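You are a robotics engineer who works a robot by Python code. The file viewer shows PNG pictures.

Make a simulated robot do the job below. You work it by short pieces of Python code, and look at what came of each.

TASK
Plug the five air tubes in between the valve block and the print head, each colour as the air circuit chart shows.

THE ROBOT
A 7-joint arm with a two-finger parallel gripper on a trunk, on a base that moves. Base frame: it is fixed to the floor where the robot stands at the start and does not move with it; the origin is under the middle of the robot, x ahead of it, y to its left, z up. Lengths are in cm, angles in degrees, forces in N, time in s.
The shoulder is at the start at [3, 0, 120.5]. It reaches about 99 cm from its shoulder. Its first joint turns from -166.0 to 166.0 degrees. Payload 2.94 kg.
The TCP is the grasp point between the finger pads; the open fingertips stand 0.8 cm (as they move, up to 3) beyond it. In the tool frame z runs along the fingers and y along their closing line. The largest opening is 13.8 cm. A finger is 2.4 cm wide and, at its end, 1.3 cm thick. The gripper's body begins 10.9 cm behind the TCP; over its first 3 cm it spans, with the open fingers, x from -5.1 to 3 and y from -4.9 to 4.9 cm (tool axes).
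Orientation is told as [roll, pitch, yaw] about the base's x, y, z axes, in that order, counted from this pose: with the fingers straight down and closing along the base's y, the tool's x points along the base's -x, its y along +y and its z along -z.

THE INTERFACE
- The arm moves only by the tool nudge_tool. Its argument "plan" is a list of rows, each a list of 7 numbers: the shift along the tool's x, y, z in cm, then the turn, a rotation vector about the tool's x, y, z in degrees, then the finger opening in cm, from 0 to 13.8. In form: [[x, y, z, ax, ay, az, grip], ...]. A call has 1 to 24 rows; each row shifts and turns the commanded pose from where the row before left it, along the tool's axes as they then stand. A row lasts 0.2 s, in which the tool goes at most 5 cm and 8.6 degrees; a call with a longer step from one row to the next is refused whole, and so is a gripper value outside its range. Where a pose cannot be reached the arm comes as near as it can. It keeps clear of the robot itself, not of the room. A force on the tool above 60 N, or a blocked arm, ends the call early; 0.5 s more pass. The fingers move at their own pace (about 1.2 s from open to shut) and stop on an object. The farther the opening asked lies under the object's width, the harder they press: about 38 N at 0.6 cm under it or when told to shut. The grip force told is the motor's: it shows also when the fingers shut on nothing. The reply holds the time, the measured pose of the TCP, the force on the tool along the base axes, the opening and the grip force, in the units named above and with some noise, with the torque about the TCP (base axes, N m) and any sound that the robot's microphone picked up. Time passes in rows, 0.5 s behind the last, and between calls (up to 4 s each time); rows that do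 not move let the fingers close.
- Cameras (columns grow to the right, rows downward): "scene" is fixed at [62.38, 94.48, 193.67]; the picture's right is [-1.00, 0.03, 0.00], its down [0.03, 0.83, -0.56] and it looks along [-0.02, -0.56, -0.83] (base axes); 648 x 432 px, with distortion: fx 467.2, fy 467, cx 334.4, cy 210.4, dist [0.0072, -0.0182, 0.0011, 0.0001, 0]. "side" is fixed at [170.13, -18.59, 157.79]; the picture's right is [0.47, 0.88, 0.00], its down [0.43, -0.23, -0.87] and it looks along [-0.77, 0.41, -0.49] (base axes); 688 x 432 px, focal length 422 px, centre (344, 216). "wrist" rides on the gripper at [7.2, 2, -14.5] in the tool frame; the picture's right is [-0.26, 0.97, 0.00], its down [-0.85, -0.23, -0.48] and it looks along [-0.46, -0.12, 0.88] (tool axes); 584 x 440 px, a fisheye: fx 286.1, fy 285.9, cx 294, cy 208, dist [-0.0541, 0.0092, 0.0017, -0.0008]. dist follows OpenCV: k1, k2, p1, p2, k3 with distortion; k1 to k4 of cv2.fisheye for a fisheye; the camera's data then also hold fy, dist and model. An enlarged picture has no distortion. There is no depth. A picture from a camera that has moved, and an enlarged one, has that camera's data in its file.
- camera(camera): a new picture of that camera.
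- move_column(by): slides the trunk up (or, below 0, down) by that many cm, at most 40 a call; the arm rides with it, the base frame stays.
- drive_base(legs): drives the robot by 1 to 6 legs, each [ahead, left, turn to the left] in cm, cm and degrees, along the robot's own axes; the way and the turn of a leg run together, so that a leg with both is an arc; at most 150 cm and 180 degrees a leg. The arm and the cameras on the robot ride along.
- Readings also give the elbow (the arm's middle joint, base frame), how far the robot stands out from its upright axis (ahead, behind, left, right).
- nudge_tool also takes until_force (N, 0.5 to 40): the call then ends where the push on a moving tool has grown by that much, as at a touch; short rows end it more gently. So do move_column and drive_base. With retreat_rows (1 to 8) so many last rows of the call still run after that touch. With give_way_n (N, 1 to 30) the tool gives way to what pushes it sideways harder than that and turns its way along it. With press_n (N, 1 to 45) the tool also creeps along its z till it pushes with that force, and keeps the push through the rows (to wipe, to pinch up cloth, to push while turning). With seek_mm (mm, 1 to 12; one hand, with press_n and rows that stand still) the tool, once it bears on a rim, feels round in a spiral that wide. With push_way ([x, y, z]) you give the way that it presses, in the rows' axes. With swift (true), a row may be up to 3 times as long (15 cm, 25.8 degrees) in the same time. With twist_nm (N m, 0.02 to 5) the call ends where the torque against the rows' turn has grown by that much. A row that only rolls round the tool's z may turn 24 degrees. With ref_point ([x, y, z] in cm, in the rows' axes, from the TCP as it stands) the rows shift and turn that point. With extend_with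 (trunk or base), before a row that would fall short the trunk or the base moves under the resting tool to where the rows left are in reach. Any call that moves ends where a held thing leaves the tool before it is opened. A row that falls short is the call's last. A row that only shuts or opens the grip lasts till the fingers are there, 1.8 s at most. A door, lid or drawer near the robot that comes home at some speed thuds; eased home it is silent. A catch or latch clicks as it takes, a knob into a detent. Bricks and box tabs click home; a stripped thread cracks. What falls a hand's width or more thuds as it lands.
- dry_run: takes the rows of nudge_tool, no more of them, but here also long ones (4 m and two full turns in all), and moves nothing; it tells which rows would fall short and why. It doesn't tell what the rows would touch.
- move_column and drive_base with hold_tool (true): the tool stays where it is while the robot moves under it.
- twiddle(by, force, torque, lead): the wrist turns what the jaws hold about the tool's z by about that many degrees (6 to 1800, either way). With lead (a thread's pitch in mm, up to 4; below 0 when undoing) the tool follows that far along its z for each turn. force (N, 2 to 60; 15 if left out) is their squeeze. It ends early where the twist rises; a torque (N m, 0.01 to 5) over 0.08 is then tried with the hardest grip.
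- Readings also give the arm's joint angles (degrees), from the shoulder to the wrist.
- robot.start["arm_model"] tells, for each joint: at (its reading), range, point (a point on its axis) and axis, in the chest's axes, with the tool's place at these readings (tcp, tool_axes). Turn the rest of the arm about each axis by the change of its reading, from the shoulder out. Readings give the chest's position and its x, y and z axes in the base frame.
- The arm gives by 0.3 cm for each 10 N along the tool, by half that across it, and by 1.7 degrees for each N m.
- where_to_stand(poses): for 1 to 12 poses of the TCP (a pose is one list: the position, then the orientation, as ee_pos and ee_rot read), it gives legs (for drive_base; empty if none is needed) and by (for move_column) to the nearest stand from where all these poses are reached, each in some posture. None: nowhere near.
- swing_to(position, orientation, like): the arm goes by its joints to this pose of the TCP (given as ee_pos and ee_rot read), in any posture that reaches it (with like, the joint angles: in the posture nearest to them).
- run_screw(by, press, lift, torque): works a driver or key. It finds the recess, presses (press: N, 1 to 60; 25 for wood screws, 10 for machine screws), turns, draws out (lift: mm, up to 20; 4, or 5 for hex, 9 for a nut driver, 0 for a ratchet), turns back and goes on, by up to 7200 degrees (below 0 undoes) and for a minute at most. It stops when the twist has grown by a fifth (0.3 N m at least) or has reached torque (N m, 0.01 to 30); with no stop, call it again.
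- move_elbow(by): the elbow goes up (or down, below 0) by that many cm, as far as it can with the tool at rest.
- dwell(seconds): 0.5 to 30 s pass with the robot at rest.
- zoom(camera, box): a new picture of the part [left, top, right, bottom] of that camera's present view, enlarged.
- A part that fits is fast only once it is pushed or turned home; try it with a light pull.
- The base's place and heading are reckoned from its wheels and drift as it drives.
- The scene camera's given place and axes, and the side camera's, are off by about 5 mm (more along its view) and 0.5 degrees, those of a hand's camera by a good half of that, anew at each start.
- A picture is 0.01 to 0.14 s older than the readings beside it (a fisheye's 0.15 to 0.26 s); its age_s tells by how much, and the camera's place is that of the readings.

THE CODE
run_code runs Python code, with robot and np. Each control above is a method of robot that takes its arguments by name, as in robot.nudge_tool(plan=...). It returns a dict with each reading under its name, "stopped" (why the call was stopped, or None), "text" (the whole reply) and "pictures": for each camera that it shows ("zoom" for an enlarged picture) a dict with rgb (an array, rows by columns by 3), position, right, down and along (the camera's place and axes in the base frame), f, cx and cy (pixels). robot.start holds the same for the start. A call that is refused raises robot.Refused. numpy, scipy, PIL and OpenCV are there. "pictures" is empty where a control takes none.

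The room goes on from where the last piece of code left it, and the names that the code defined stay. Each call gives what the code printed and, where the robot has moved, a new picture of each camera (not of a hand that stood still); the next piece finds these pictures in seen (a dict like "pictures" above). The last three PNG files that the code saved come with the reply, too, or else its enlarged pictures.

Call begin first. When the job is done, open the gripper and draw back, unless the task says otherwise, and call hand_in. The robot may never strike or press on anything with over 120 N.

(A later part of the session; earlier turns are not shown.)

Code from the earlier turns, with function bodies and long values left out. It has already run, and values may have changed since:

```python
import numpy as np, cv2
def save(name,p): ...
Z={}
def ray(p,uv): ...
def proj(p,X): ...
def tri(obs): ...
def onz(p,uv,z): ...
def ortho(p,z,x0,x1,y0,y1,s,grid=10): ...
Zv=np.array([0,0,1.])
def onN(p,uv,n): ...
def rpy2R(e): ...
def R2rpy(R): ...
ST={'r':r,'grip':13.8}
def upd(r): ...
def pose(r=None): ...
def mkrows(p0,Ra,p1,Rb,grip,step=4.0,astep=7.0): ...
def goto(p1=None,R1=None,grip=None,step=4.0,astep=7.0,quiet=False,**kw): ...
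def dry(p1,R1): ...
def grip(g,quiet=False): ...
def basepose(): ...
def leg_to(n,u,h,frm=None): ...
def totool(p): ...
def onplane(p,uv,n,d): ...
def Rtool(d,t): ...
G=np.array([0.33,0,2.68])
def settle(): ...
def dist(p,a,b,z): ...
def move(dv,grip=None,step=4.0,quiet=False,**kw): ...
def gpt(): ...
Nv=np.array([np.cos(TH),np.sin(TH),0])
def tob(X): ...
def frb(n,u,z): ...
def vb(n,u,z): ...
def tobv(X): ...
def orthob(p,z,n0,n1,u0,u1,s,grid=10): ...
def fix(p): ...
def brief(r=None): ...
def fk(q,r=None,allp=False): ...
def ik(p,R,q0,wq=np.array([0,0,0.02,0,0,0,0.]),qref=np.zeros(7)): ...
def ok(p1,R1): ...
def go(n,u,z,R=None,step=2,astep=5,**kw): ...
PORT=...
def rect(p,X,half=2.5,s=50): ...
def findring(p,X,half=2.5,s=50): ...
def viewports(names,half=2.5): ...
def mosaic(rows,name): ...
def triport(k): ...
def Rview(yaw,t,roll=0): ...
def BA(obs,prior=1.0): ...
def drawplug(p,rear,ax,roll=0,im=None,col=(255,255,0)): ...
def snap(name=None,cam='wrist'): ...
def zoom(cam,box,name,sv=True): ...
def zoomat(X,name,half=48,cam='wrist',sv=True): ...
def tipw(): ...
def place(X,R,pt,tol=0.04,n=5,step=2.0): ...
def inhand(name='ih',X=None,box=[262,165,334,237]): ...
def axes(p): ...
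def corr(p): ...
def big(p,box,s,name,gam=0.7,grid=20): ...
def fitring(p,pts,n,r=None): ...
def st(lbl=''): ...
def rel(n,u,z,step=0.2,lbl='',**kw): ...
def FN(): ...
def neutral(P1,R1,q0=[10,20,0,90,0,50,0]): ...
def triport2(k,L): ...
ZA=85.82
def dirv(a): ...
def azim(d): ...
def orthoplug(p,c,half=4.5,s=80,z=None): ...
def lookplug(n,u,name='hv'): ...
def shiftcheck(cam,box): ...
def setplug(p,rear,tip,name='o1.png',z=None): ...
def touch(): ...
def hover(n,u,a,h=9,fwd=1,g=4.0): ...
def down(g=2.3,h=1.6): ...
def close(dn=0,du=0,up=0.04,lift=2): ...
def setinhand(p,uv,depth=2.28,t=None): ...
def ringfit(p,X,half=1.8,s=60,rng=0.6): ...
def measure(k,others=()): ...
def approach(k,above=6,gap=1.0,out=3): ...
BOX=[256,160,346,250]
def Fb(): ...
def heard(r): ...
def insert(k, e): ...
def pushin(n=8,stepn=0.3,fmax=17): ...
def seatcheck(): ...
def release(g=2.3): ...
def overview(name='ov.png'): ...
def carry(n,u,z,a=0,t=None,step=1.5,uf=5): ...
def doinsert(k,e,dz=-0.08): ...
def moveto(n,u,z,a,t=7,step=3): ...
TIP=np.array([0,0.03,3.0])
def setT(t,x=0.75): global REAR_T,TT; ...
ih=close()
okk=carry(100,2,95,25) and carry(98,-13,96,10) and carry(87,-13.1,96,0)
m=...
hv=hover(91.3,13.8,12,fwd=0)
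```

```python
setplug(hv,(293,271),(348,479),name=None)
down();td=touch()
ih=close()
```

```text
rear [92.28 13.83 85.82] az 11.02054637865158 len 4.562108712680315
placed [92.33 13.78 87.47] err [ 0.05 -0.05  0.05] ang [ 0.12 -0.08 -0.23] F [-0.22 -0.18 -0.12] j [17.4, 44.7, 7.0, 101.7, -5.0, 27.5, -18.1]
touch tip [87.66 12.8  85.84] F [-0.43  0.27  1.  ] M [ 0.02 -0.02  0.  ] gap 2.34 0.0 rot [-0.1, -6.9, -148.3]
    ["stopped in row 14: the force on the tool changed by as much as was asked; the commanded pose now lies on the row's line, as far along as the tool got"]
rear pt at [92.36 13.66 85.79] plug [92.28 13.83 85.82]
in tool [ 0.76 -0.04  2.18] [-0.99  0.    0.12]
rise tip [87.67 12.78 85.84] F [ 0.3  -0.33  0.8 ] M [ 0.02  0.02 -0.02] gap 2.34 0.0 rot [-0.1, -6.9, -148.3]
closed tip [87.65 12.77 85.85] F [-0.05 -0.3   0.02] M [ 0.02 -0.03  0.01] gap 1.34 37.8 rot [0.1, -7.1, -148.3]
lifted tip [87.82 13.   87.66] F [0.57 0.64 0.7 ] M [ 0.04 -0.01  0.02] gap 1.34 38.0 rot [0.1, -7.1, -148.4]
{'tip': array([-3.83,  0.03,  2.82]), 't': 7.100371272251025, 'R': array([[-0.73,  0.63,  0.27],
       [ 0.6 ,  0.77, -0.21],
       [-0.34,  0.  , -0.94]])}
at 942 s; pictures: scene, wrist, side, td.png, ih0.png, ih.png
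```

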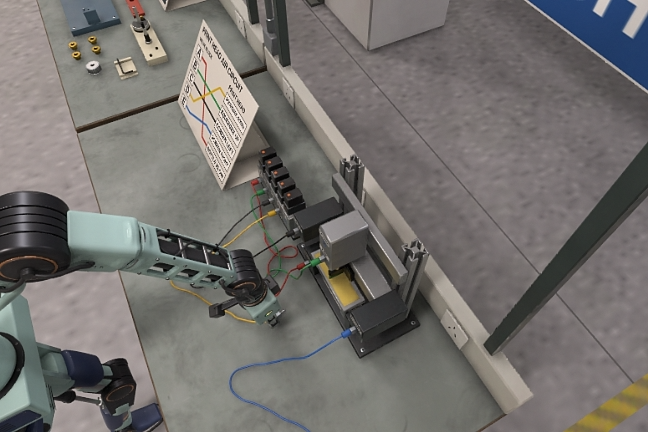

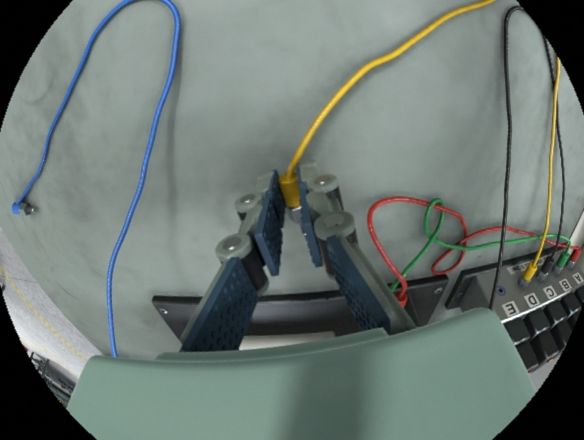

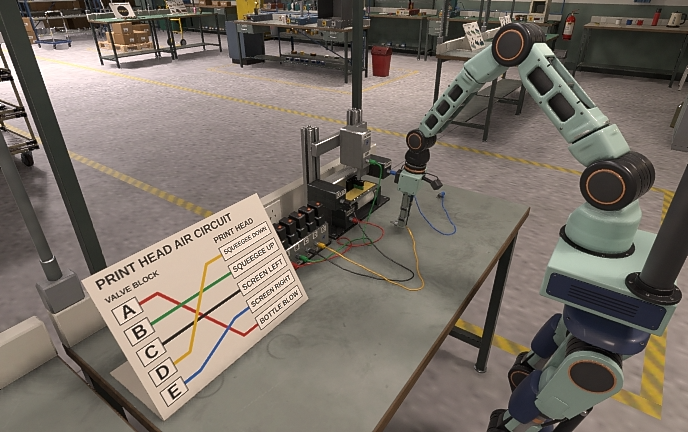

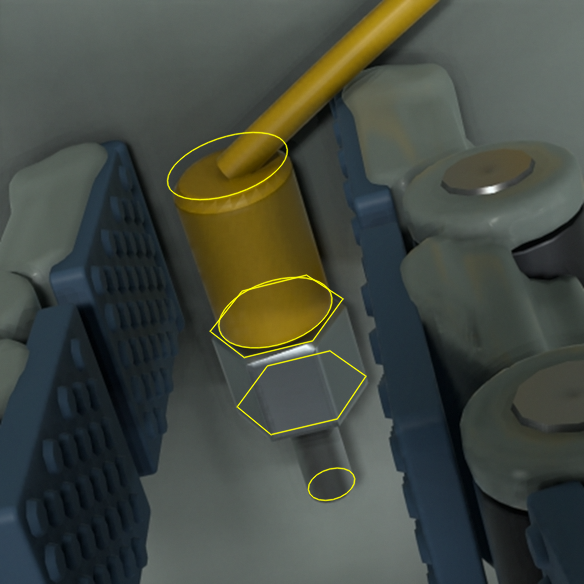

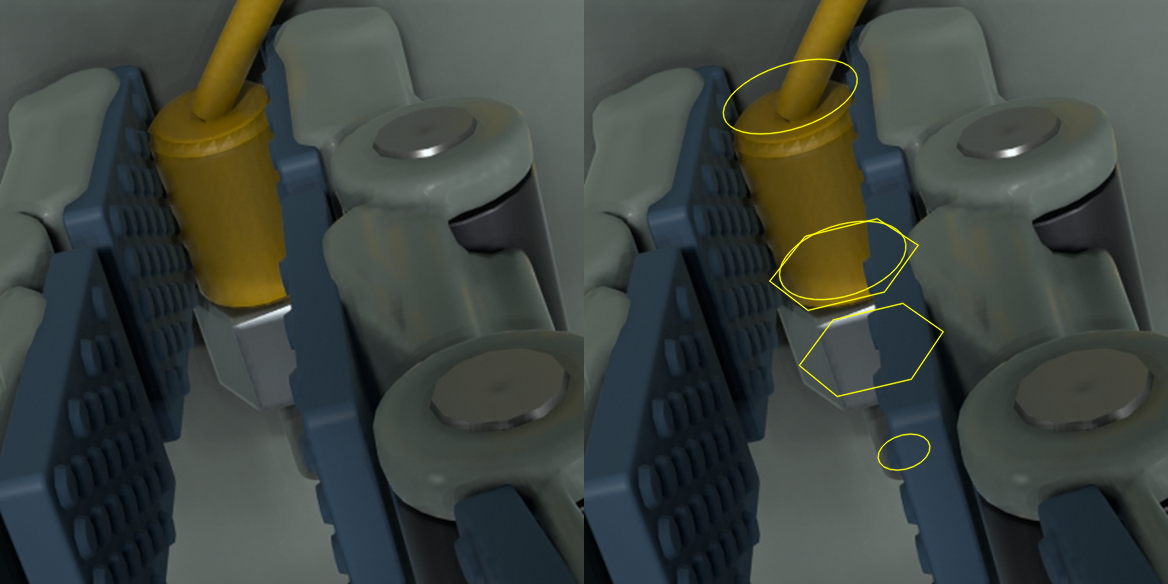

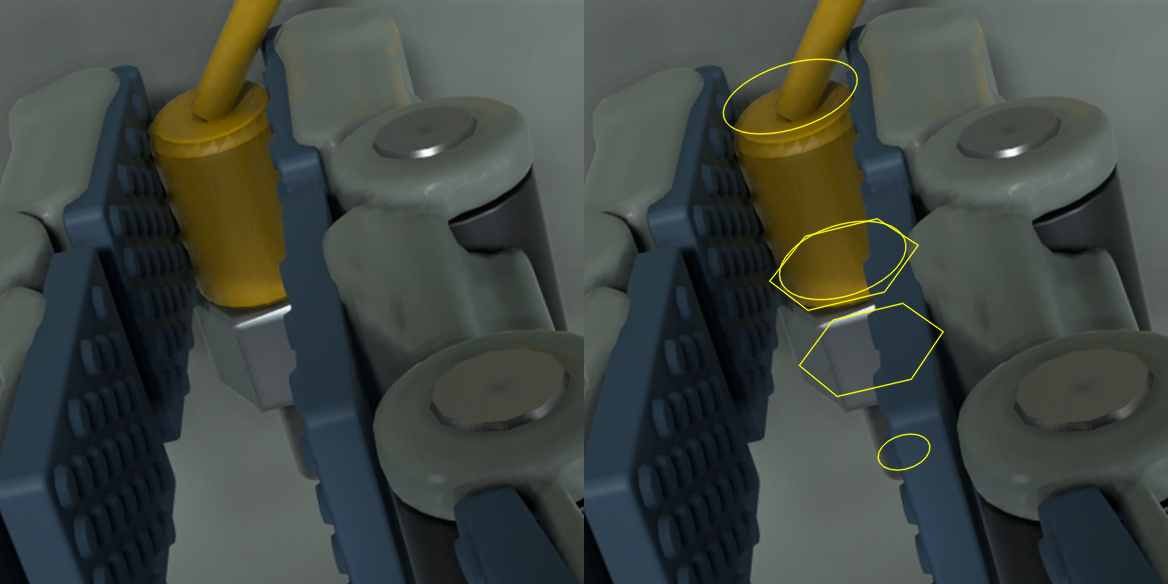

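```python
setinhand(ih,(209,113))
okk=carry(95,14,100,5) and carry(93,14,113.5,0)
if okk and approach('DOWN',above=0.5,out=4):
    m=measure('DOWN');inhand('ih',PORT['DOWN'],BOX)
    zoomat(PORT['DOWN']+2*Nv,'sd',26,'side')
```

```text
rear [0.62 0.01 2.22] tip [-4.01  0.01  2.8 ]
t 947.3 | TCP [ 95.06  13.83 102.8 ] G [ 95.06  13.82 100.1 ] rot [0.3, -7.1, -154.0] F [0. 0. 0.] gap 1.34 38.1 j [19.0, 26.5, 7.5, 107.3, -1.6, 39.6, -15.4]
t 953.3 | TCP [ 92.87  14.11 116.34] G [ 92.87  14.12 113.64] rot [-0.2, -7.0, -159.0] F [ 0.25  0.65 -0.1 ] gap 1.34 37.6 j [17.0, 19.5, 6.3, 93.1, -1.2, 60.6, -9.6]
placed [ 78.24  13.89 112.51] err [-0.01  0.05 -0.05] ang [-0.  -0.1 -0.5] F [ 0.1  -0.23 -0.33] j [13.5, 36.6, 5.8, 68.5, -2.7, 68.0, -6.6]
DOWN ring off [ 0.   -0.03  0.13] score 5.7 -> need [-0.98 -0.13  0.09]
at 958 s; pictures: scene, wrist, side, ring.png, ih.png, sd.png
```

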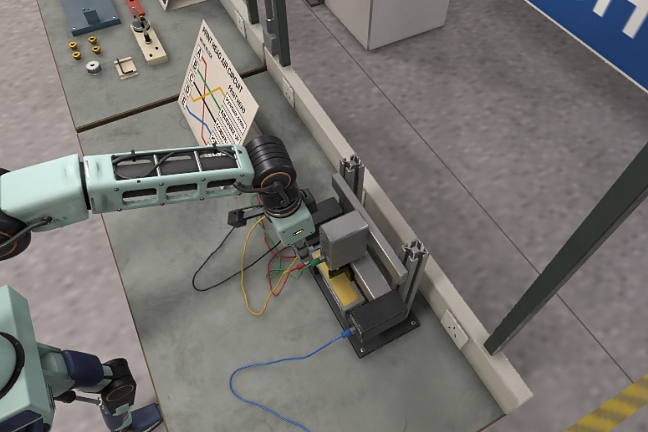

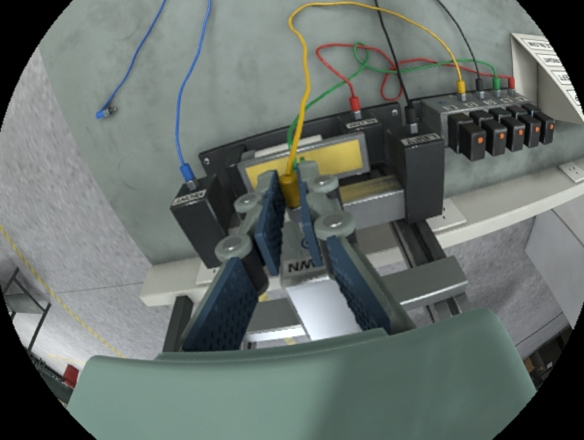

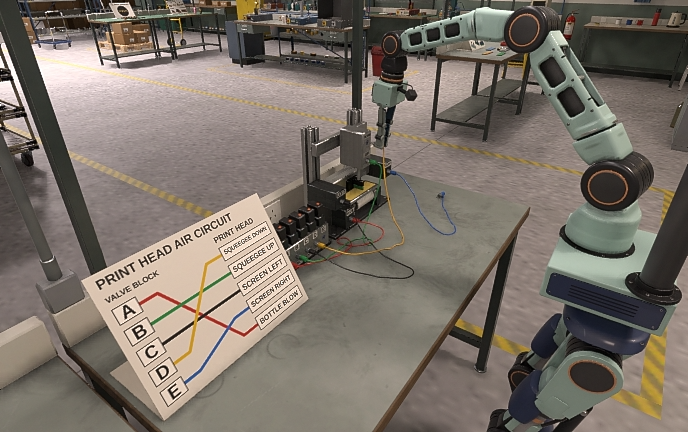

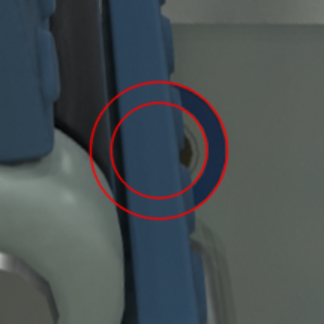

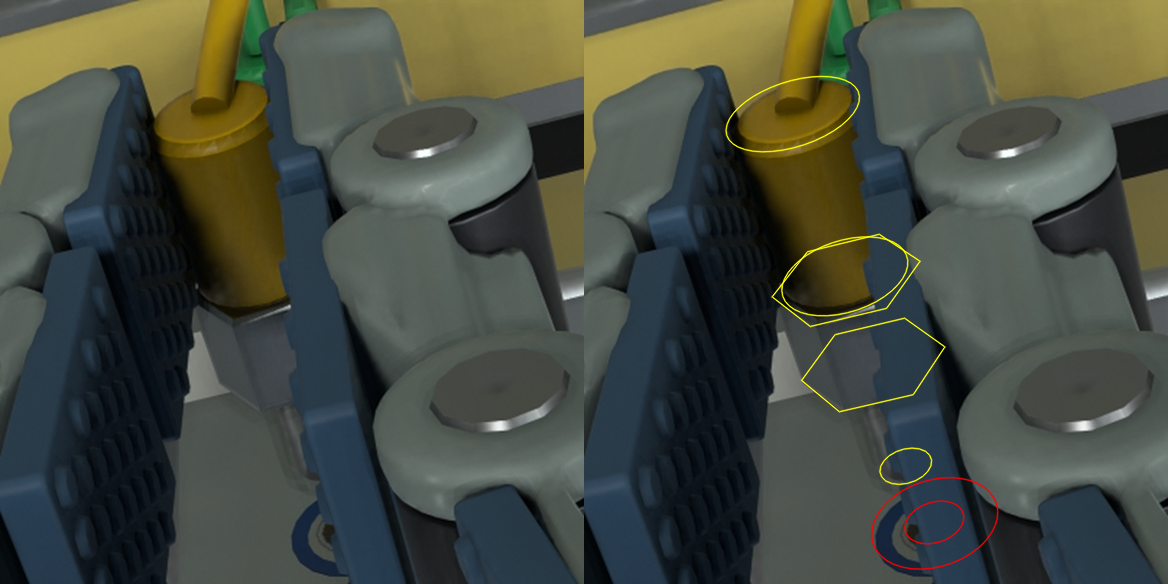

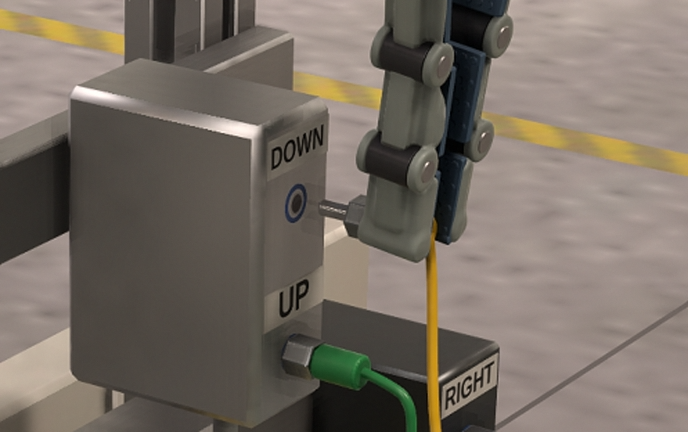

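```python
if doinsert('DOWN',m[0][0],dz=-0.1):
    release(2.3);rel(12,6,2,step=2,until_force=5);settle();zoomat(PORT['DOWN']+2*Nv-3*Zv,'sd',26,'side')
    grip(4,quiet=True);moveto(98,30,110,20);moveto(93,44,98,60,t=0);settle()
    w=snap('ov4');p=zoomat(frb(91.5,45,86),'a',56);
```

```text
line tip [ 77.77  13.93 112.42] F [-0.18 -0.47  0.  ] M [0.01 0.01 0.03] gap 1.34 37.6 rot [0.0, -6.9, -159.6]
   tip [ 77.79  13.94 112.44] F [-0.22 -0.02 -0.06] M [-0.03 -0.01 -0.01] gap 1.34 37.5 rot [0.0, -7.0, -159.6]
enter tip [ 76.87  13.91 112.54] F [0.96 1.67 0.5 ] M [ 0.02 -0.03 -0.08] gap 1.34 37.5 rot [0.0, -7.0, -159.7]
   tip [ 76.87  13.92 112.54] F [1.73 1.73 0.03] M [ 0.04 -0.04 -0.08] gap 1.34 37.8 rot [-0.1, -7.0, -159.8]
depth 0.46
push tip [ 76.78  13.98 112.51] F [ 3.84  1.64 -0.5 ] M [ 0.03 -0.11 -0.01] gap 1.34 37.2 rot [0.0, -6.9, -159.8]
     tip [ 76.78  13.98 112.51] F [ 4.25  1.86 -0.11] M [-0.   -0.12 -0.07] gap 1.34 38.1 rot [0.0, -6.9, -159.8]
push tip [ 76.25  13.89 112.47] F [ 2.91  1.46 -0.1 ] M [ 0.01 -0.1  -0.06] gap 1.34 37.6 rot [0.0, -6.9, -159.7]
     tip [ 76.25  13.89 112.47] F [ 2.9   0.76 -0.4 ] M [ 0.03 -0.08 -0.04] gap 1.34 37.8 rot [0.0, -6.9, -159.7]
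push tip [ 76.27  14.05 112.58] F [5.42 1.57 1.8 ] M [ 0.03 -0.11 -0.05] gap 1.34 37.5 rot [0.0, -6.8, -159.7]
     tip [ 76.26  14.05 112.58] F [7.21 1.41 0.72] M [ 0.02 -0.11 -0.01] gap 1.34 37.5 rot [0.0, -6.8, -159.7]
push tip [ 76.2   13.82 112.51] F [ 9.2 -0.3  0.2] M [ 0.01 -0.22  0.03] gap 1.34 37.8 rot [0.1, -6.4, -159.7]
     tip [ 76.2   13.82 112.51] F [10.01  0.45 -0.06] M [ 0.   -0.27 -0.01] gap 1.34 38.1 rot [0.1, -6.4, -159.7]
push tip [ 75.77  13.92 112.64] F [ 8.84  1.01 -0.9 ] M [ 0.01 -0.23 -0.01] gap 1.34 37.9 rot [0.0, -6.4, -159.8]
    ['heard: snap']
     tip [ 75.76  13.92 112.64] F [ 8.79  1.48 -0.31] M [ 0.02 -0.19 -0.06] gap 1.34 38.2 rot [0.0, -6.4, -159.8]
snap True depth 1.57
bottom tip [ 75.68  13.9  112.51] F [12.83  1.09  0.  ] M [ 0.01 -0.25  0.  ] gap 1.34 37.5 rot [-0.1, -6.4, -159.6]
     tip [ 75.68  13.9  112.51] F [12.28  0.95 -0.31] M [ 0.03 -0.26 -0.02] gap 1.34 37.9 rot [-0.1, -6.4, -159.6]
pull tip [ 75.67  13.91 112.51] F [ 1.64  2.05 -0.7 ] M [ 0.02 -0.08 -0.02] gap 1.34 37.9 rot [-0.1, -7.0, -159.6]
     tip [ 75.67  13.91 112.51] F [ 0.43  1.07 -0.03] M [ 0.03 -0.08 -0.02] gap 1.34 37.9 rot [-0.1, -7.0, -159.6]
pull tip [ 75.72  13.92 112.51] F [-4.81  0.87  0.6 ] M [-0.01  0.06 -0.01] gap 1.34 38.3 rot [0.0, -7.3, -159.6]
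     tip [ 75.72  13.92 112.51] F [-5.05  1.17 -0.24] M [0.01 0.09 0.01] gap 1.34 38.1 rot [0.0, -7.4, -159.6]
held: True moved 0.04
unload tip [ 75.73  13.93 112.5 ] F [0.04 0.95 1.2 ] M [-0.01  0.   -0.05] gap 1.34 37.4 rot [0.0, -7.1, -159.7]
open tip [ 75.72  13.93 112.5 ] F [ 0.27  0.27 -0.23] M [-0.02  0.03 -0.03] gap 2.32 0.5 rot [0.0, -7.1, -159.6]
up tip [ 76.3   13.88 116.08] F [ 0.39  0.17 -0.2 ] M [ 0.01  0.04 -0.02] gap 2.32 0.0 rot [0.0, -7.1, -159.7]
 tip [ 88.36  19.96 117.85] F [-0.3   0.33  0.  ] M [ 0.03 -0.01 -0.03] gap 2.32 0.1 rot [0.0, -7.1, -159.7]
t 987.1 | TCP [ 97.93  30.11 112.86] G [ 97.92  30.11 110.16] rot [0.0, -7.1, -139.1] F [ 0.47 -0.18  0.4 ] gap 4.01 0.0 j [37.1, 23.6, 5.6, 92.8, 3.8, 59.2, -52.8]
t 988.9 | TCP [ 92.88  43.8  100.6 ] G [93.06 44.09 97.92] rot [0.2, 0.2, -99.1] F [ 0.12  0.6  -0.7 ] gap 4.01 0.0 j [42.8, 54.3, 9.2, 60.4, -8.5, 66.0, -93.0]
at 989 s; pictures: scene, wrist, side, sd.png, a.png
```

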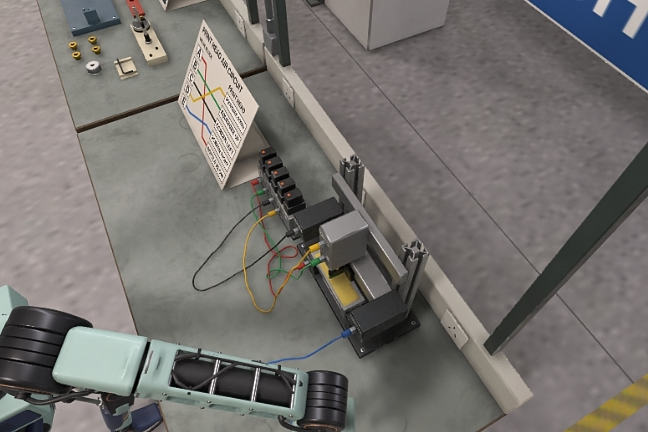

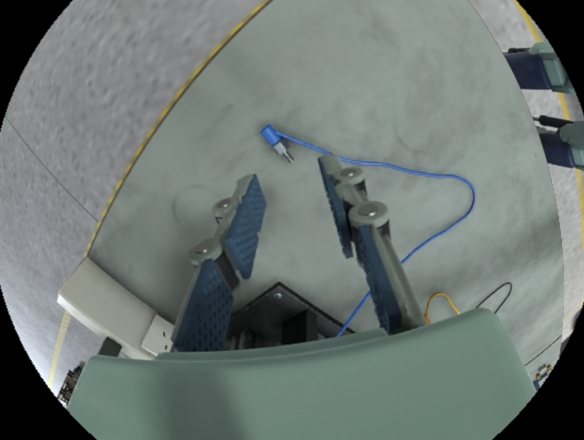

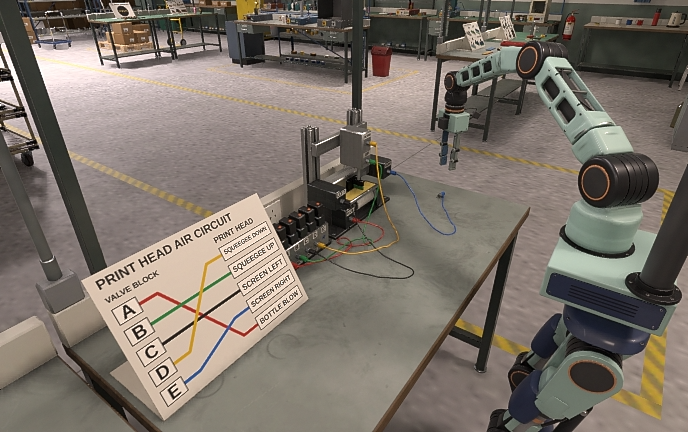

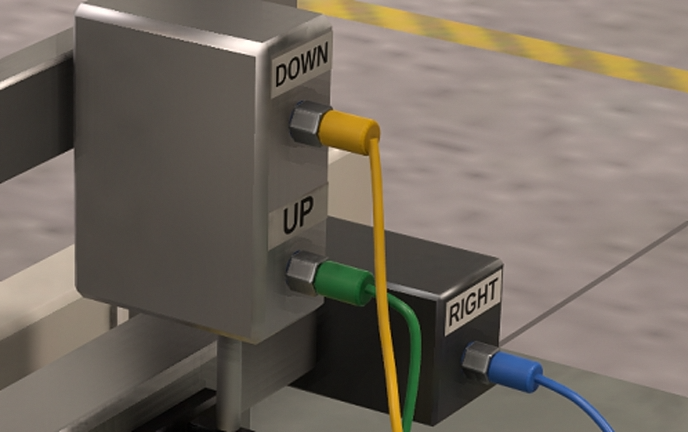

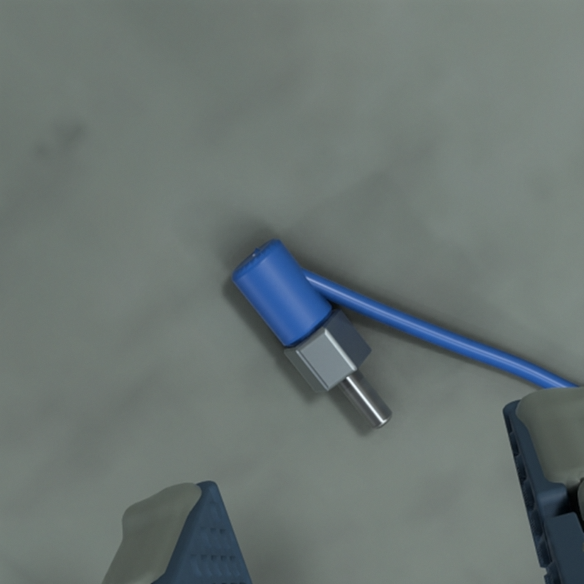

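```python
p=Z['a'];a=onz(p,(480,350),85.5);b=onz(p,(560,382),85.5);print(tob(a),tob(b),tob(onz(p,(254,256),ZA)))
dd=(b-a)/np.linalg.norm(b-a);print(azim(dd))
C=b+1.0*dd;C[2]=85.0
R1=Rtool(-dd,0)
print(ik(C-R1@TIP,R1,[40,50,0,60,0,60,0]))
goto(frb(96,40,100),Rtool(dirv(0),0),grip=2.5,step=2.5,quiet=True)
assert ok(C+vb(0,0,6)-R1@TIP,R1)
goto(C+vb(0,0,6)-R1@TIP,R1,step=2.5,quiet=True)
place(C+[0,0,2.0],R1,TIP,tol=0.15,n=2,step=1.5)
rel(0,0,-2.8,step=0.15,until_force=2.5,lbl='touch');settle();print(tob(pose()[0]+pose()[1]@TIP))
zoom('wrist',[230,130,360,260],'a')
```

```text
[93.7 41.6 85.5] [94.48 39.76 85.5 ] [91.72 46.64 85.82]
113.00177108805214
(array([35.63, 57.55, -0.  , 76.38,  0.  , 46.08, 32.27]), np.float64(4.673143816869073e-12))
placed [94.86 38.87 87.03] err [-0.01  0.03  0.03] ang [-0.32 -0.02 -0.2 ] F [-0.19 -0.35 -0.13] j [26.2, 57.0, -16.3, 76.2, 18.4, 49.7, 20.9]
touch tip [93.35 42.62 85.18] F [0.14 0.37 0.3 ] M [ 0.02 -0.01  0.01] gap 2.53 0.1 rot [0.1, 0.3, 133.7]
    ["stopped in row 16: the force on the tool changed by as much as was asked; the commanded pose now lies on the row's line, as far along as the tool got"]
[94.88 38.91 85.  ]
at 1000 s; pictures: scene, wrist, side, a.png
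```

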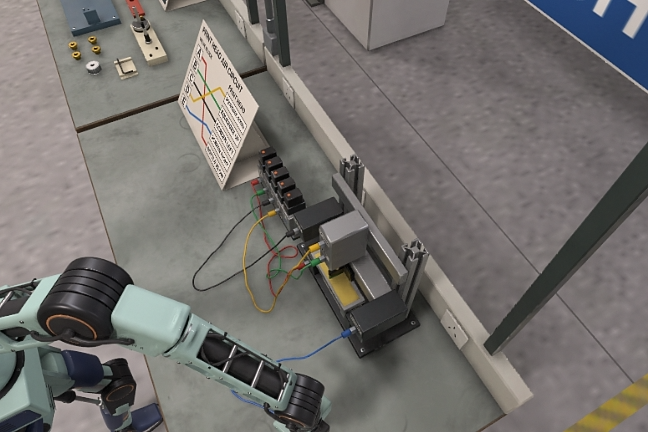

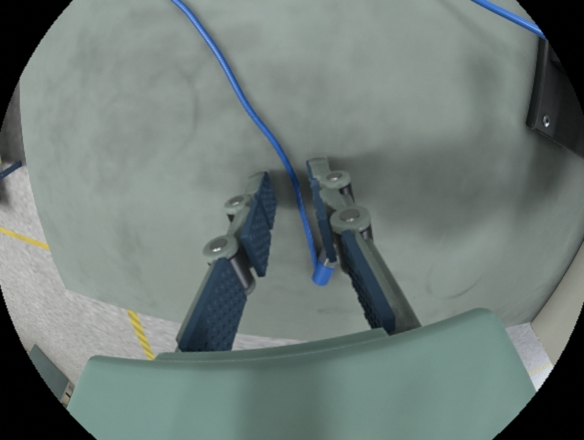

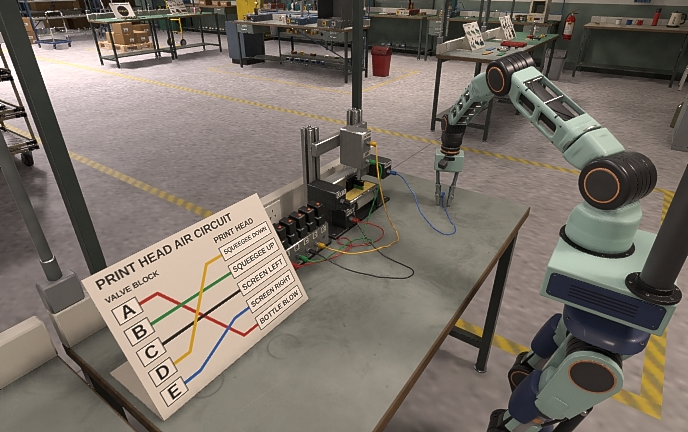

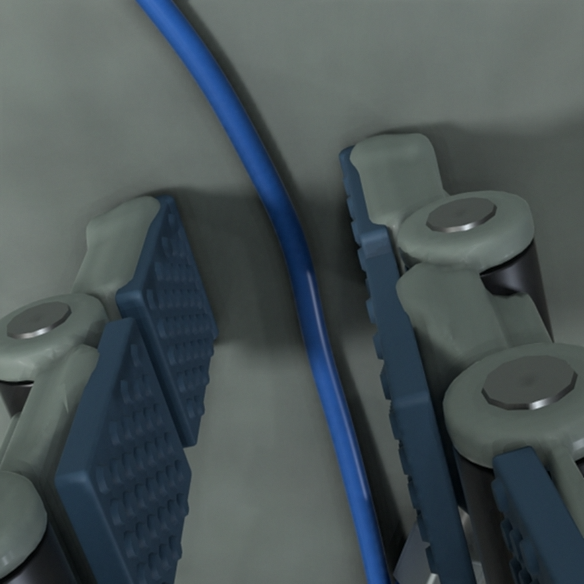

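```python
grip(0,quiet=True);settle();st('closed')
rel(0,0,1.0,step=0.3)
def dragto(n,u,a):
    R1=Rtool(dirv(a),0);P1=frb(n,u,86.0)-R1@TIP;assert ok(P1,R1)
    r=goto(P1,R1,step=0.6,astep=3,until_force=3);return not r['stopped']
dragto(103,39,-35) and dragto(111,33,-35)
settle();zoom('side',[405,165,535,250],'a')
```

```text
closed tip [93.33 42.65 85.02] F [-0.26 -0.06  1.29] M [-0.    0.04 -0.02] gap 0.0 28.5 rot [0.1, 0.3, 133.7]
 tip [93.34 42.63 85.05] F [0.29 0.75 0.5 ] M [ 0.02 -0.04 -0.02] gap 0.0 29.2 rot [0.1, 0.3, 133.7]
    ['stopped in row 2: the held thing left the tool; the commanded pose is now the measured one']
t 1006.0 | TCP [103.01  38.95  89.11] G [103.27  38.76  86.43] rot [0.2, 0.0, 166.1] F [ 0.65  1.14 -0.3 ] gap 0.0 28.8 j [35.3, 49.0, -7.9, 93.5, 10.0, 38.2, -12.5]
t 1010.6 | TCP [110.98  32.77  88.93] G [111.24  32.59  86.25] rot [-0.1, -0.1, 165.5] F [ 0.12 -0.8  -0.1 ] gap 0.0 28.8 j [35.2, 39.5, -7.4, 115.6, 10.5, 25.4, -14.0]
at 1011 s; pictures: scene, wrist, side, a.png
```

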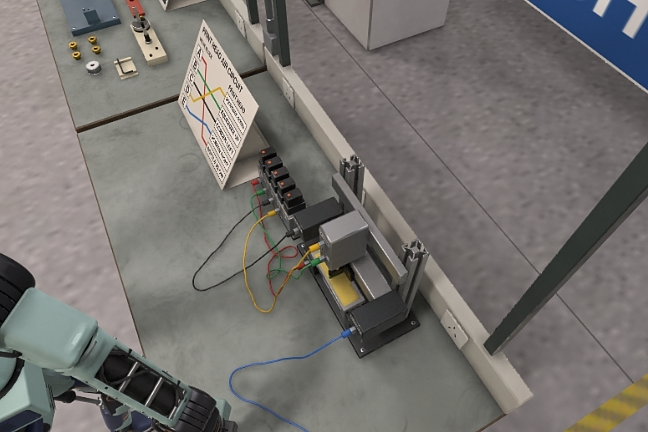

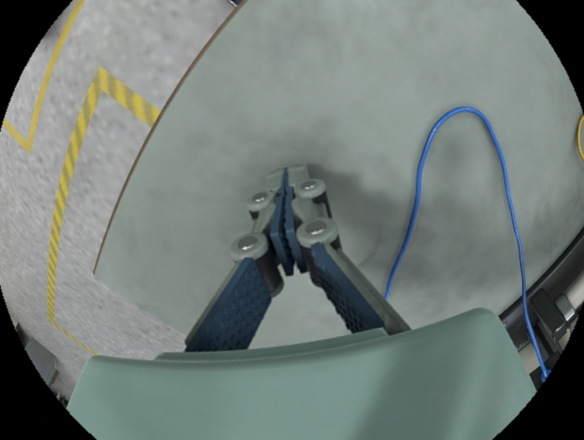

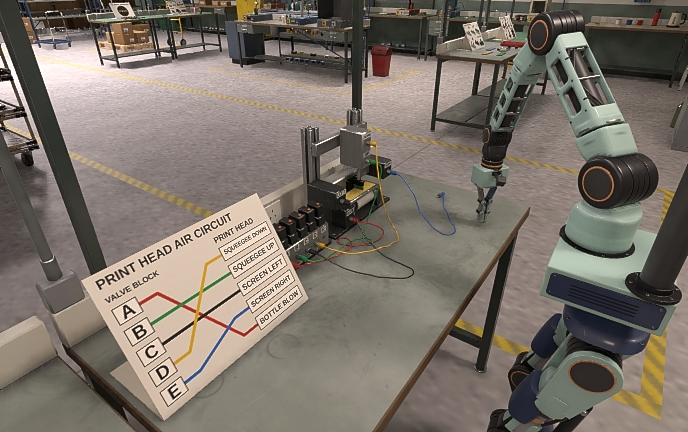

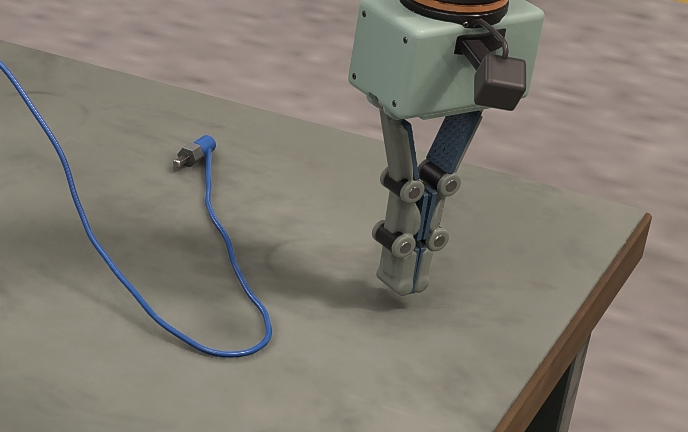

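```python
rel(0,0,6,step=2);grip(4,quiet=True)
moveto(94.5,40,97,-67,t=0);settle()
p=zoomat(frb(93.3,42.5,85.5),'a',70,sv=False)
save('o1.png',orthob(p,85.55,88,99,35,49,60,1))
```

```text
tip [107.8   35.35  92.26] F [-0.51  0.62  0.1 ] M [ 0.01 -0.   -0.03] gap 0.0 29.1 rot [0.0, -0.2, 165.6]
t 1014.8 | TCP [94.26 40.11 99.6 ] G [94.41 39.79 96.92] rot [-0.2, 0.4, 134.0] F [ 0.55  0.32 -0.5 ] gap 4.0 0.0 j [26.6, 50.2, -17.2, 71.8, 15.1, 60.7, 22.5]
at 1015 s; pictures: scene, wrist, side, o1.png
```

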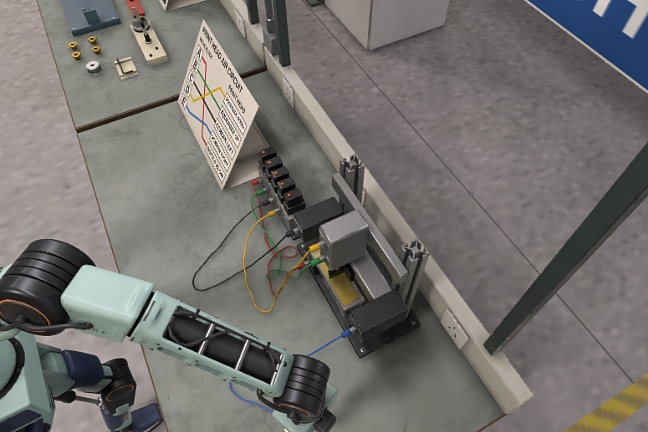

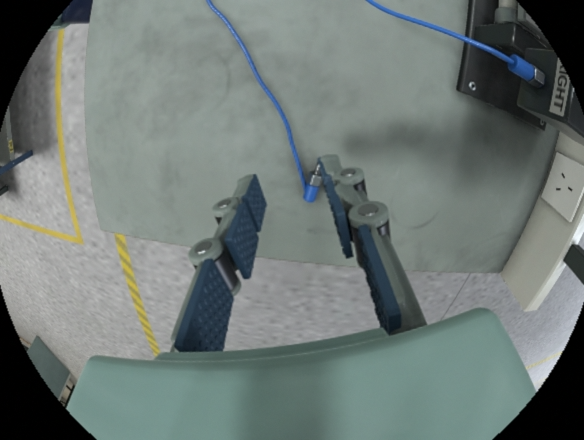

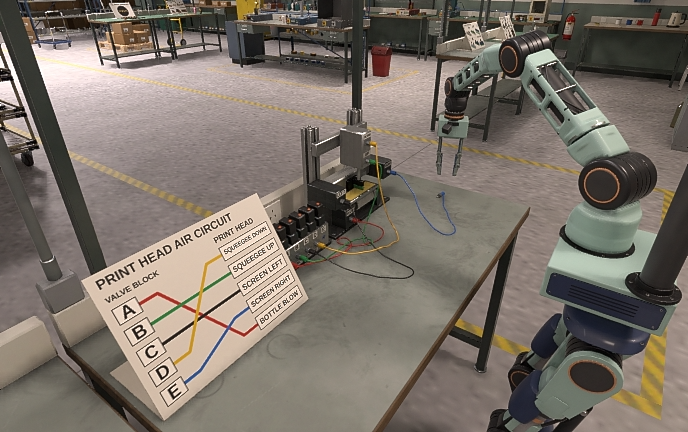

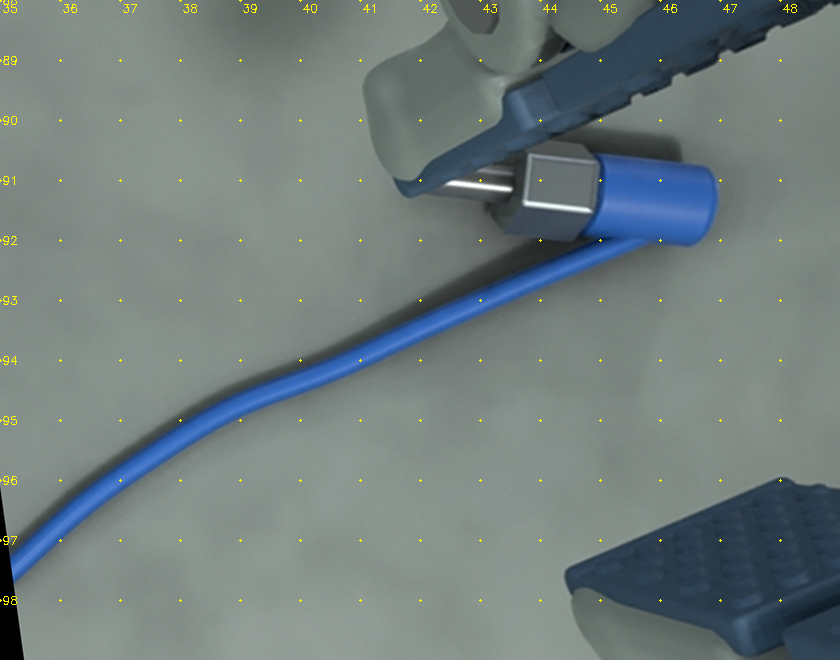

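```python
R1=Rtool(dirv(-65),0);C=frb(93.7,41.5,85.0)
goto(C+vb(0,0,5)-R1@TIP,R1,grip=1.2,step=2.5,quiet=True)
place(C+[0,0,1.8],R1,TIP,tol=0.1,n=3,step=1.5)
rel(0,0,-2.6,step=0.15,until_force=2.5,lbl='touch');settle();print(tob(pose()[0]+pose()[1]@TIP))
rel(0,0,-0.06,lbl='press');settle();st()
zoom('wrist',[230,130,360,260],'a')
grip(0,quiet=True);settle();st('closed')
if ST['r']['finger_gap']>0.1:
    r=rel(0,0,1.0,step=0.3)
    if not r['stopped'] and ST['r']['finger_gap']>0.1:
        dragto(102,40,-35) and dragto(110,34,-35)
settle();zoom('side',[405,165,535,250],'b')
```

```text
placed [93.69 41.62 86.7 ] err [-0.01  0.12 -0.1 ] ang [ 0.   0.  -0.1] F [ 0.39  0.39 -0.33] j [29.1, 60.5, -14.9, 68.7, 16.4, 52.8, 19.5]
touch tip [92.08 45.09 85.02] F [ 1.24 -0.69  0.3 ] M [-0.01  0.04 -0.01] gap 1.22 0.2 rot [0.0, 0.1, 135.8]
    ["stopped in row 16: the force on the tool changed by as much as was asked; the commanded pose now lies on the row's line, as far along as the tool got"]
[93.75 41.44 84.82]
press tip [92.09 45.1  85.02] F [-0.82  0.1   0.8 ] M [ 0.01  0.04 -0.02] gap 1.22 0.1 rot [0.0, 0.1, 135.8]
 tip [92.09 45.1  85.02] F [-0.27  0.3   0.01] M [-0.01 -0.02 -0.01] gap 1.22 0.1 rot [0.0, 0.1, 135.8]
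closed tip [92.17 45.02 85.19] F [-0.44 -0.67  2.63] M [-0.05  0.02 -0.01] gap 0.24 38.0 rot [0.1, 0.1, 135.8]
 tip [92.12 45.2  85.98] F [ 0.34  0.62 -0.8 ] M [ 0.   -0.02 -0.03] gap 0.24 37.8 rot [0.0, 0.1, 135.8]
t 1030.5 | TCP [101.99  39.97  89.11] G [102.26  39.78  86.43] rot [0.1, -0.1, 166.1] F [ 0.15 -0.16 -0.7 ] gap 0.24 37.8 j [35.9, 50.6, -7.3, 90.0, 8.9, 39.9, -11.7]
t 1035.2 | TCP [110.01  34.    88.9 ] G [110.27  33.81  86.22] rot [0.1, -0.1, 166.1] F [ 0.63 -0.03  0.8 ] gap 0.24 38.2 j [36.5, 40.8, -6.5, 112.6, 9.4, 26.9, -13.9]
at 1036 s; pictures: scene, wrist, side, a.png, b.png
```

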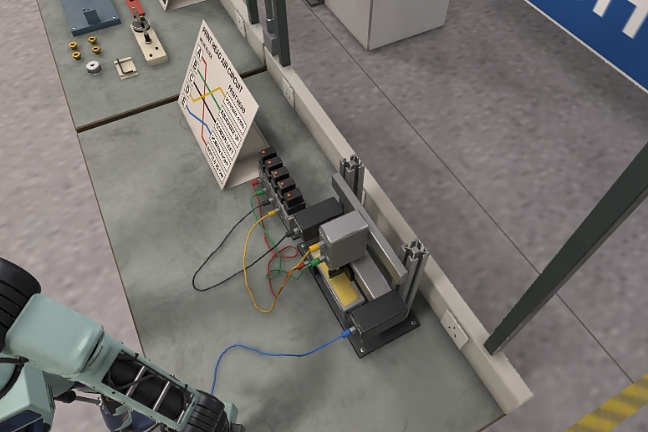

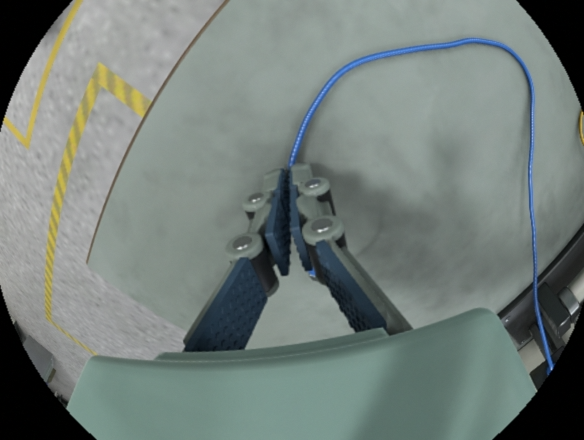

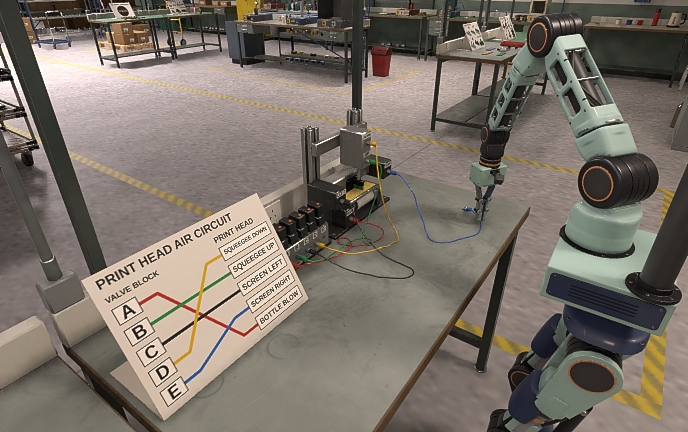

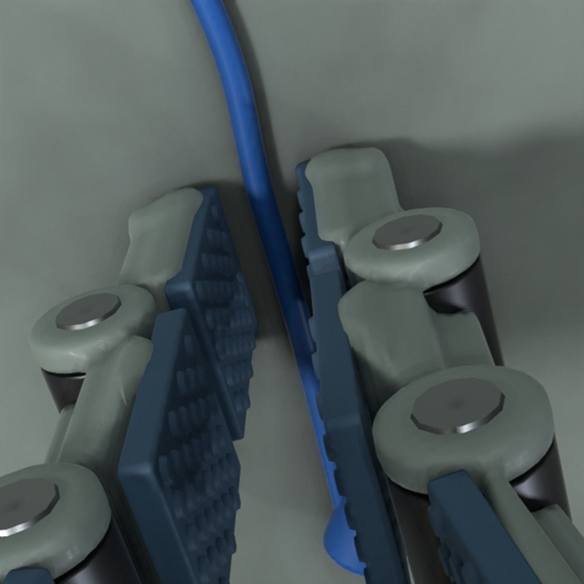

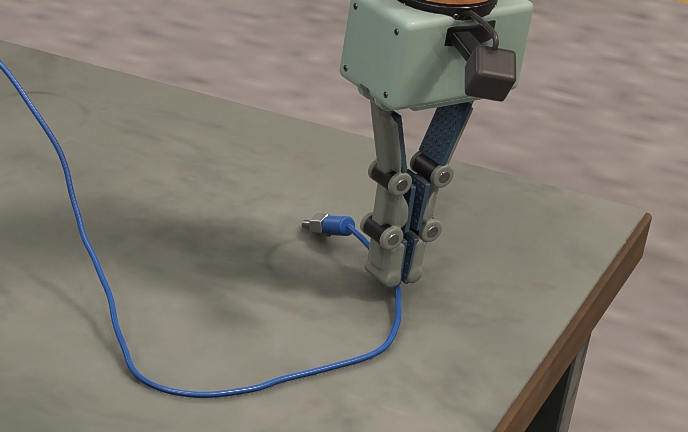

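```python
print(pose() if callable(pose) else None)
import inspect
overview()
```

```text
(array([83.53, 76.01, 88.89]), array([[ 0.97, -0.24, -0.  ],
       [-0.24, -0.97, -0.  ],
       [-0.  ,  0.  , -1.  ]]))
at 1036 s; pictures: ov.png
```

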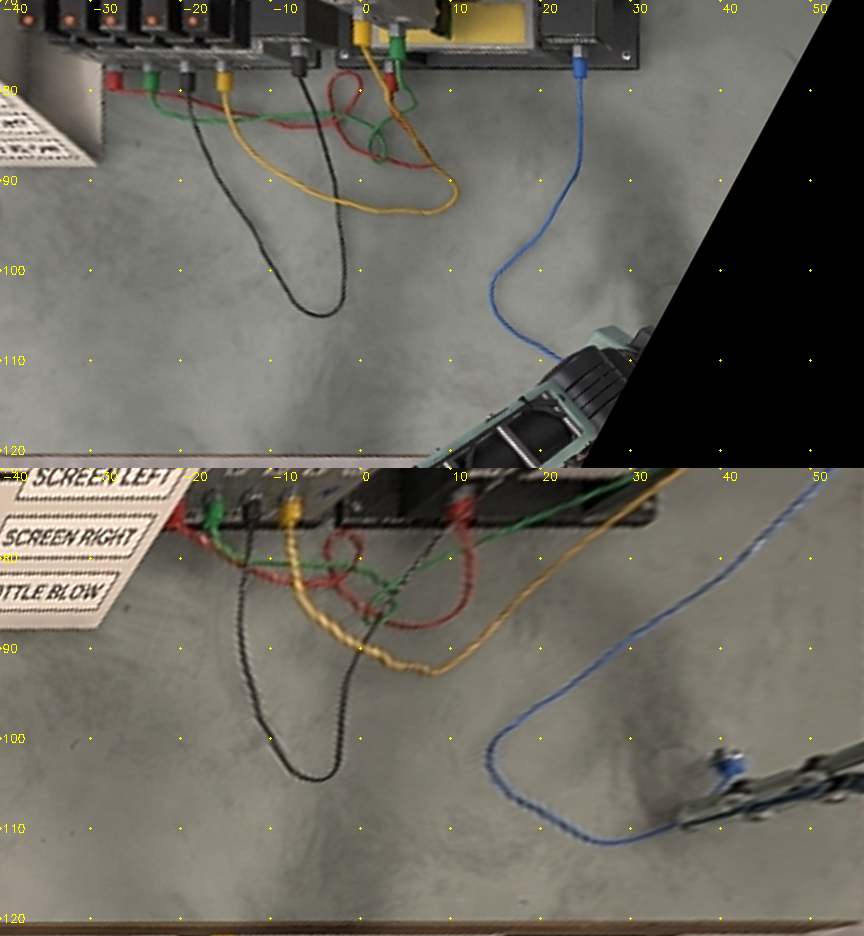

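```python
rel(0,0,-0.9,step=0.3,until_force=3); grip(2.5); rel(0,0,7,step=2); grip(4)
setT(7,0.8)
hv=hover(104.5,37,35)
```

```text
tip [106.7   36.31  85.26] F [-0.25 -0.65  0.9 ] M [-0.04 -0.01  0.01] gap 0.24 37.3 rot [0.1, -0.1, 166.1]
    ["stopped in row 4: the force on the tool changed by as much as was asked; the commanded pose now lies on the row's line, as far along as the tool got"]
t 1038.0 | TCP [110.05  33.95  88.13] G [110.31  33.76  85.45] rot [0.1, -0.1, 166.1] F [0.42 0.8  2.1 ] gap 2.44 0.1 j [36.7, 41.8, -6.2, 112.4, 9.5, 26.3, -14.1]
 tip [106.82  36.31  92.12] F [-0.2   1.15 -0.5 ] M [ 0.    0.   -0.04] gap 2.44 0.1 rot [0.1, -0.1, 166.0]
t 1040.1 | TCP [110.12  34.02  94.92] G [110.4   33.85  92.24] rot [-0.5, -0.1, 166.1] F [ 0.12 -0.22  0.01] gap 3.96 0.2 j [34.4, 32.8, -8.6, 113.2, 7.4, 34.4, -12.0]
t 1042.9 | TCP [103.7   36.47  97.64] G [103.7   36.47  94.94] rot [0.1, -7.1, -124.3] F [-0.5   0.08 -0.2 ] gap 3.96 0.0 j [53.8, 37.0, 14.3, 100.4, -2.3, 41.8, -74.4]
at 1043 s; pictures: scene, wrist, side, hv.png
```

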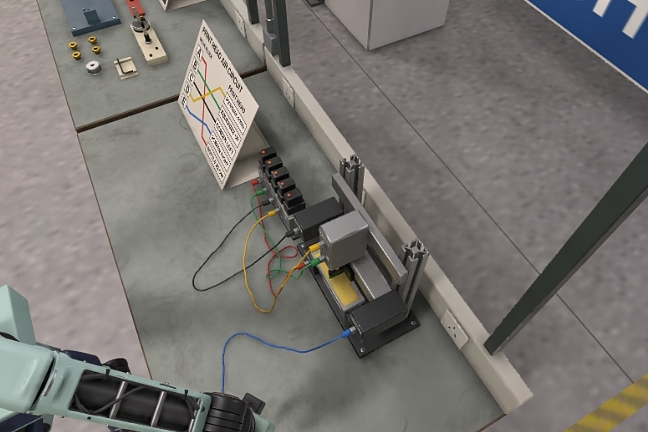

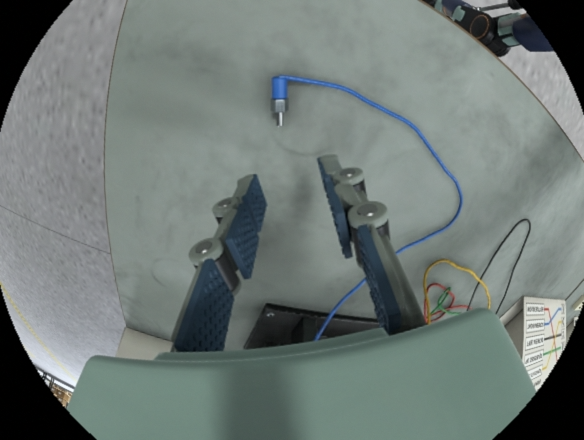

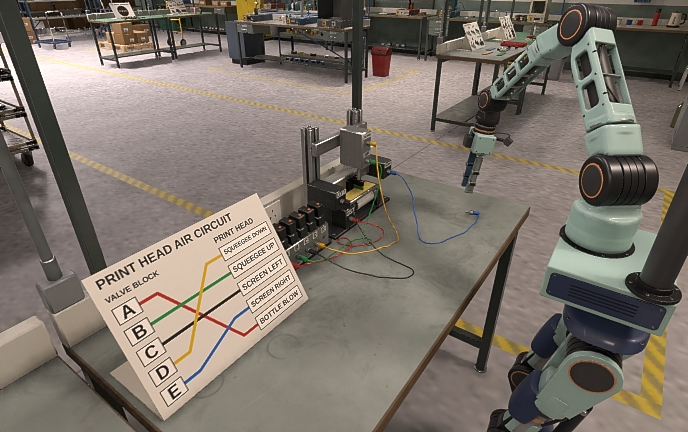

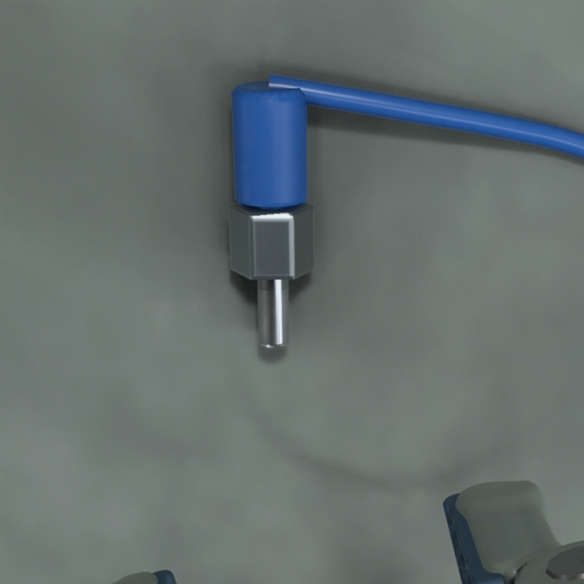

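```python
setplug(hv,(269,90),(272,343),name=None)
for uv in [(272,84),(400,108),(500,126),(583,144)]:
    print(tob(onz(hv,uv,85.3)))
w=snap(cam='wrist')
for uv in [(300,80),(330,85),(356,93),(385,110),(415,128)]:
    print(tob(onz(w,uv,85.25)))
print(TIP,G)
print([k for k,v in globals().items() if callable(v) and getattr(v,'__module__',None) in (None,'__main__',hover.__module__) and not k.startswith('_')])
```

```text
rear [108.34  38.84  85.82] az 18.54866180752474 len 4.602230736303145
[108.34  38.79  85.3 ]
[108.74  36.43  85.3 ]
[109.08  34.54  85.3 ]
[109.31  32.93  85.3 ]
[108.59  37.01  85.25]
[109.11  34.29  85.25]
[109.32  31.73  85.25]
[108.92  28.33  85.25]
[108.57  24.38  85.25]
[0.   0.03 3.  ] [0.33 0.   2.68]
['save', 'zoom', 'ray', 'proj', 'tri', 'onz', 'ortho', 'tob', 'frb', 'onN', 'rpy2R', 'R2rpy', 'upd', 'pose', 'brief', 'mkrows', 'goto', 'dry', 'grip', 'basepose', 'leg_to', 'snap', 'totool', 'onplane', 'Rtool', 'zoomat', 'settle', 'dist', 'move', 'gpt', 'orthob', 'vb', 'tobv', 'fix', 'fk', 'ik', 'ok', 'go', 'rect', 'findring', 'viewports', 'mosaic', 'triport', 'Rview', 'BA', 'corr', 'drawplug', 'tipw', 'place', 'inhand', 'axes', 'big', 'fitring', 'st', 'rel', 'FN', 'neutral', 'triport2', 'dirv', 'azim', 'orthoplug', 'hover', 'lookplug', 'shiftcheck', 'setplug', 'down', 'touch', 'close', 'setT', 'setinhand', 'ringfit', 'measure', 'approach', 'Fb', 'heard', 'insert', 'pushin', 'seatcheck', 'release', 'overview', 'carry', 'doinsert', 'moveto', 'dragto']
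at 1043 s; pictures: none, as the robot has not moved
```

```python
R1=Rtool(dirv(-80),0)
P1=frb(109.1,34.3,89)-R1@TIP
print(ok(P1,R1),ok(P1-[0,0,4],R1))
goto(P1+[0,0,3],R1,grip=2.2,step=3,astep=7)
goto(P1-[0,0,2.5],R1,grip=2.2,step=1.5,astep=7,until_force=4);settle()
zoom('wrist',[230,130,370,270],'pin')
```

```text
True True
t 1047.1 | TCP [108.93  34.3   95.07] G [108.99  33.96  92.39] rot [0.0, 0.3, 120.6] F [ 0.71 -0.38 -0.5 ] gap 2.14 0.1 j [25.8, 35.1, -19.2, 110.9, 18.6, 37.0, 24.5]
t 1049.8 | TCP [109.15  34.2   89.5 ] G [109.2   33.85  86.82] rot [0.2, 0.3, 120.9] F [ 0.3  -0.33 -0.4 ] gap 2.14 0.1 j [28.5, 41.9, -15.9, 110.8, 21.5, 30.3, 21.9]
at 1050 s; pictures: scene, wrist, side, pin.png
```

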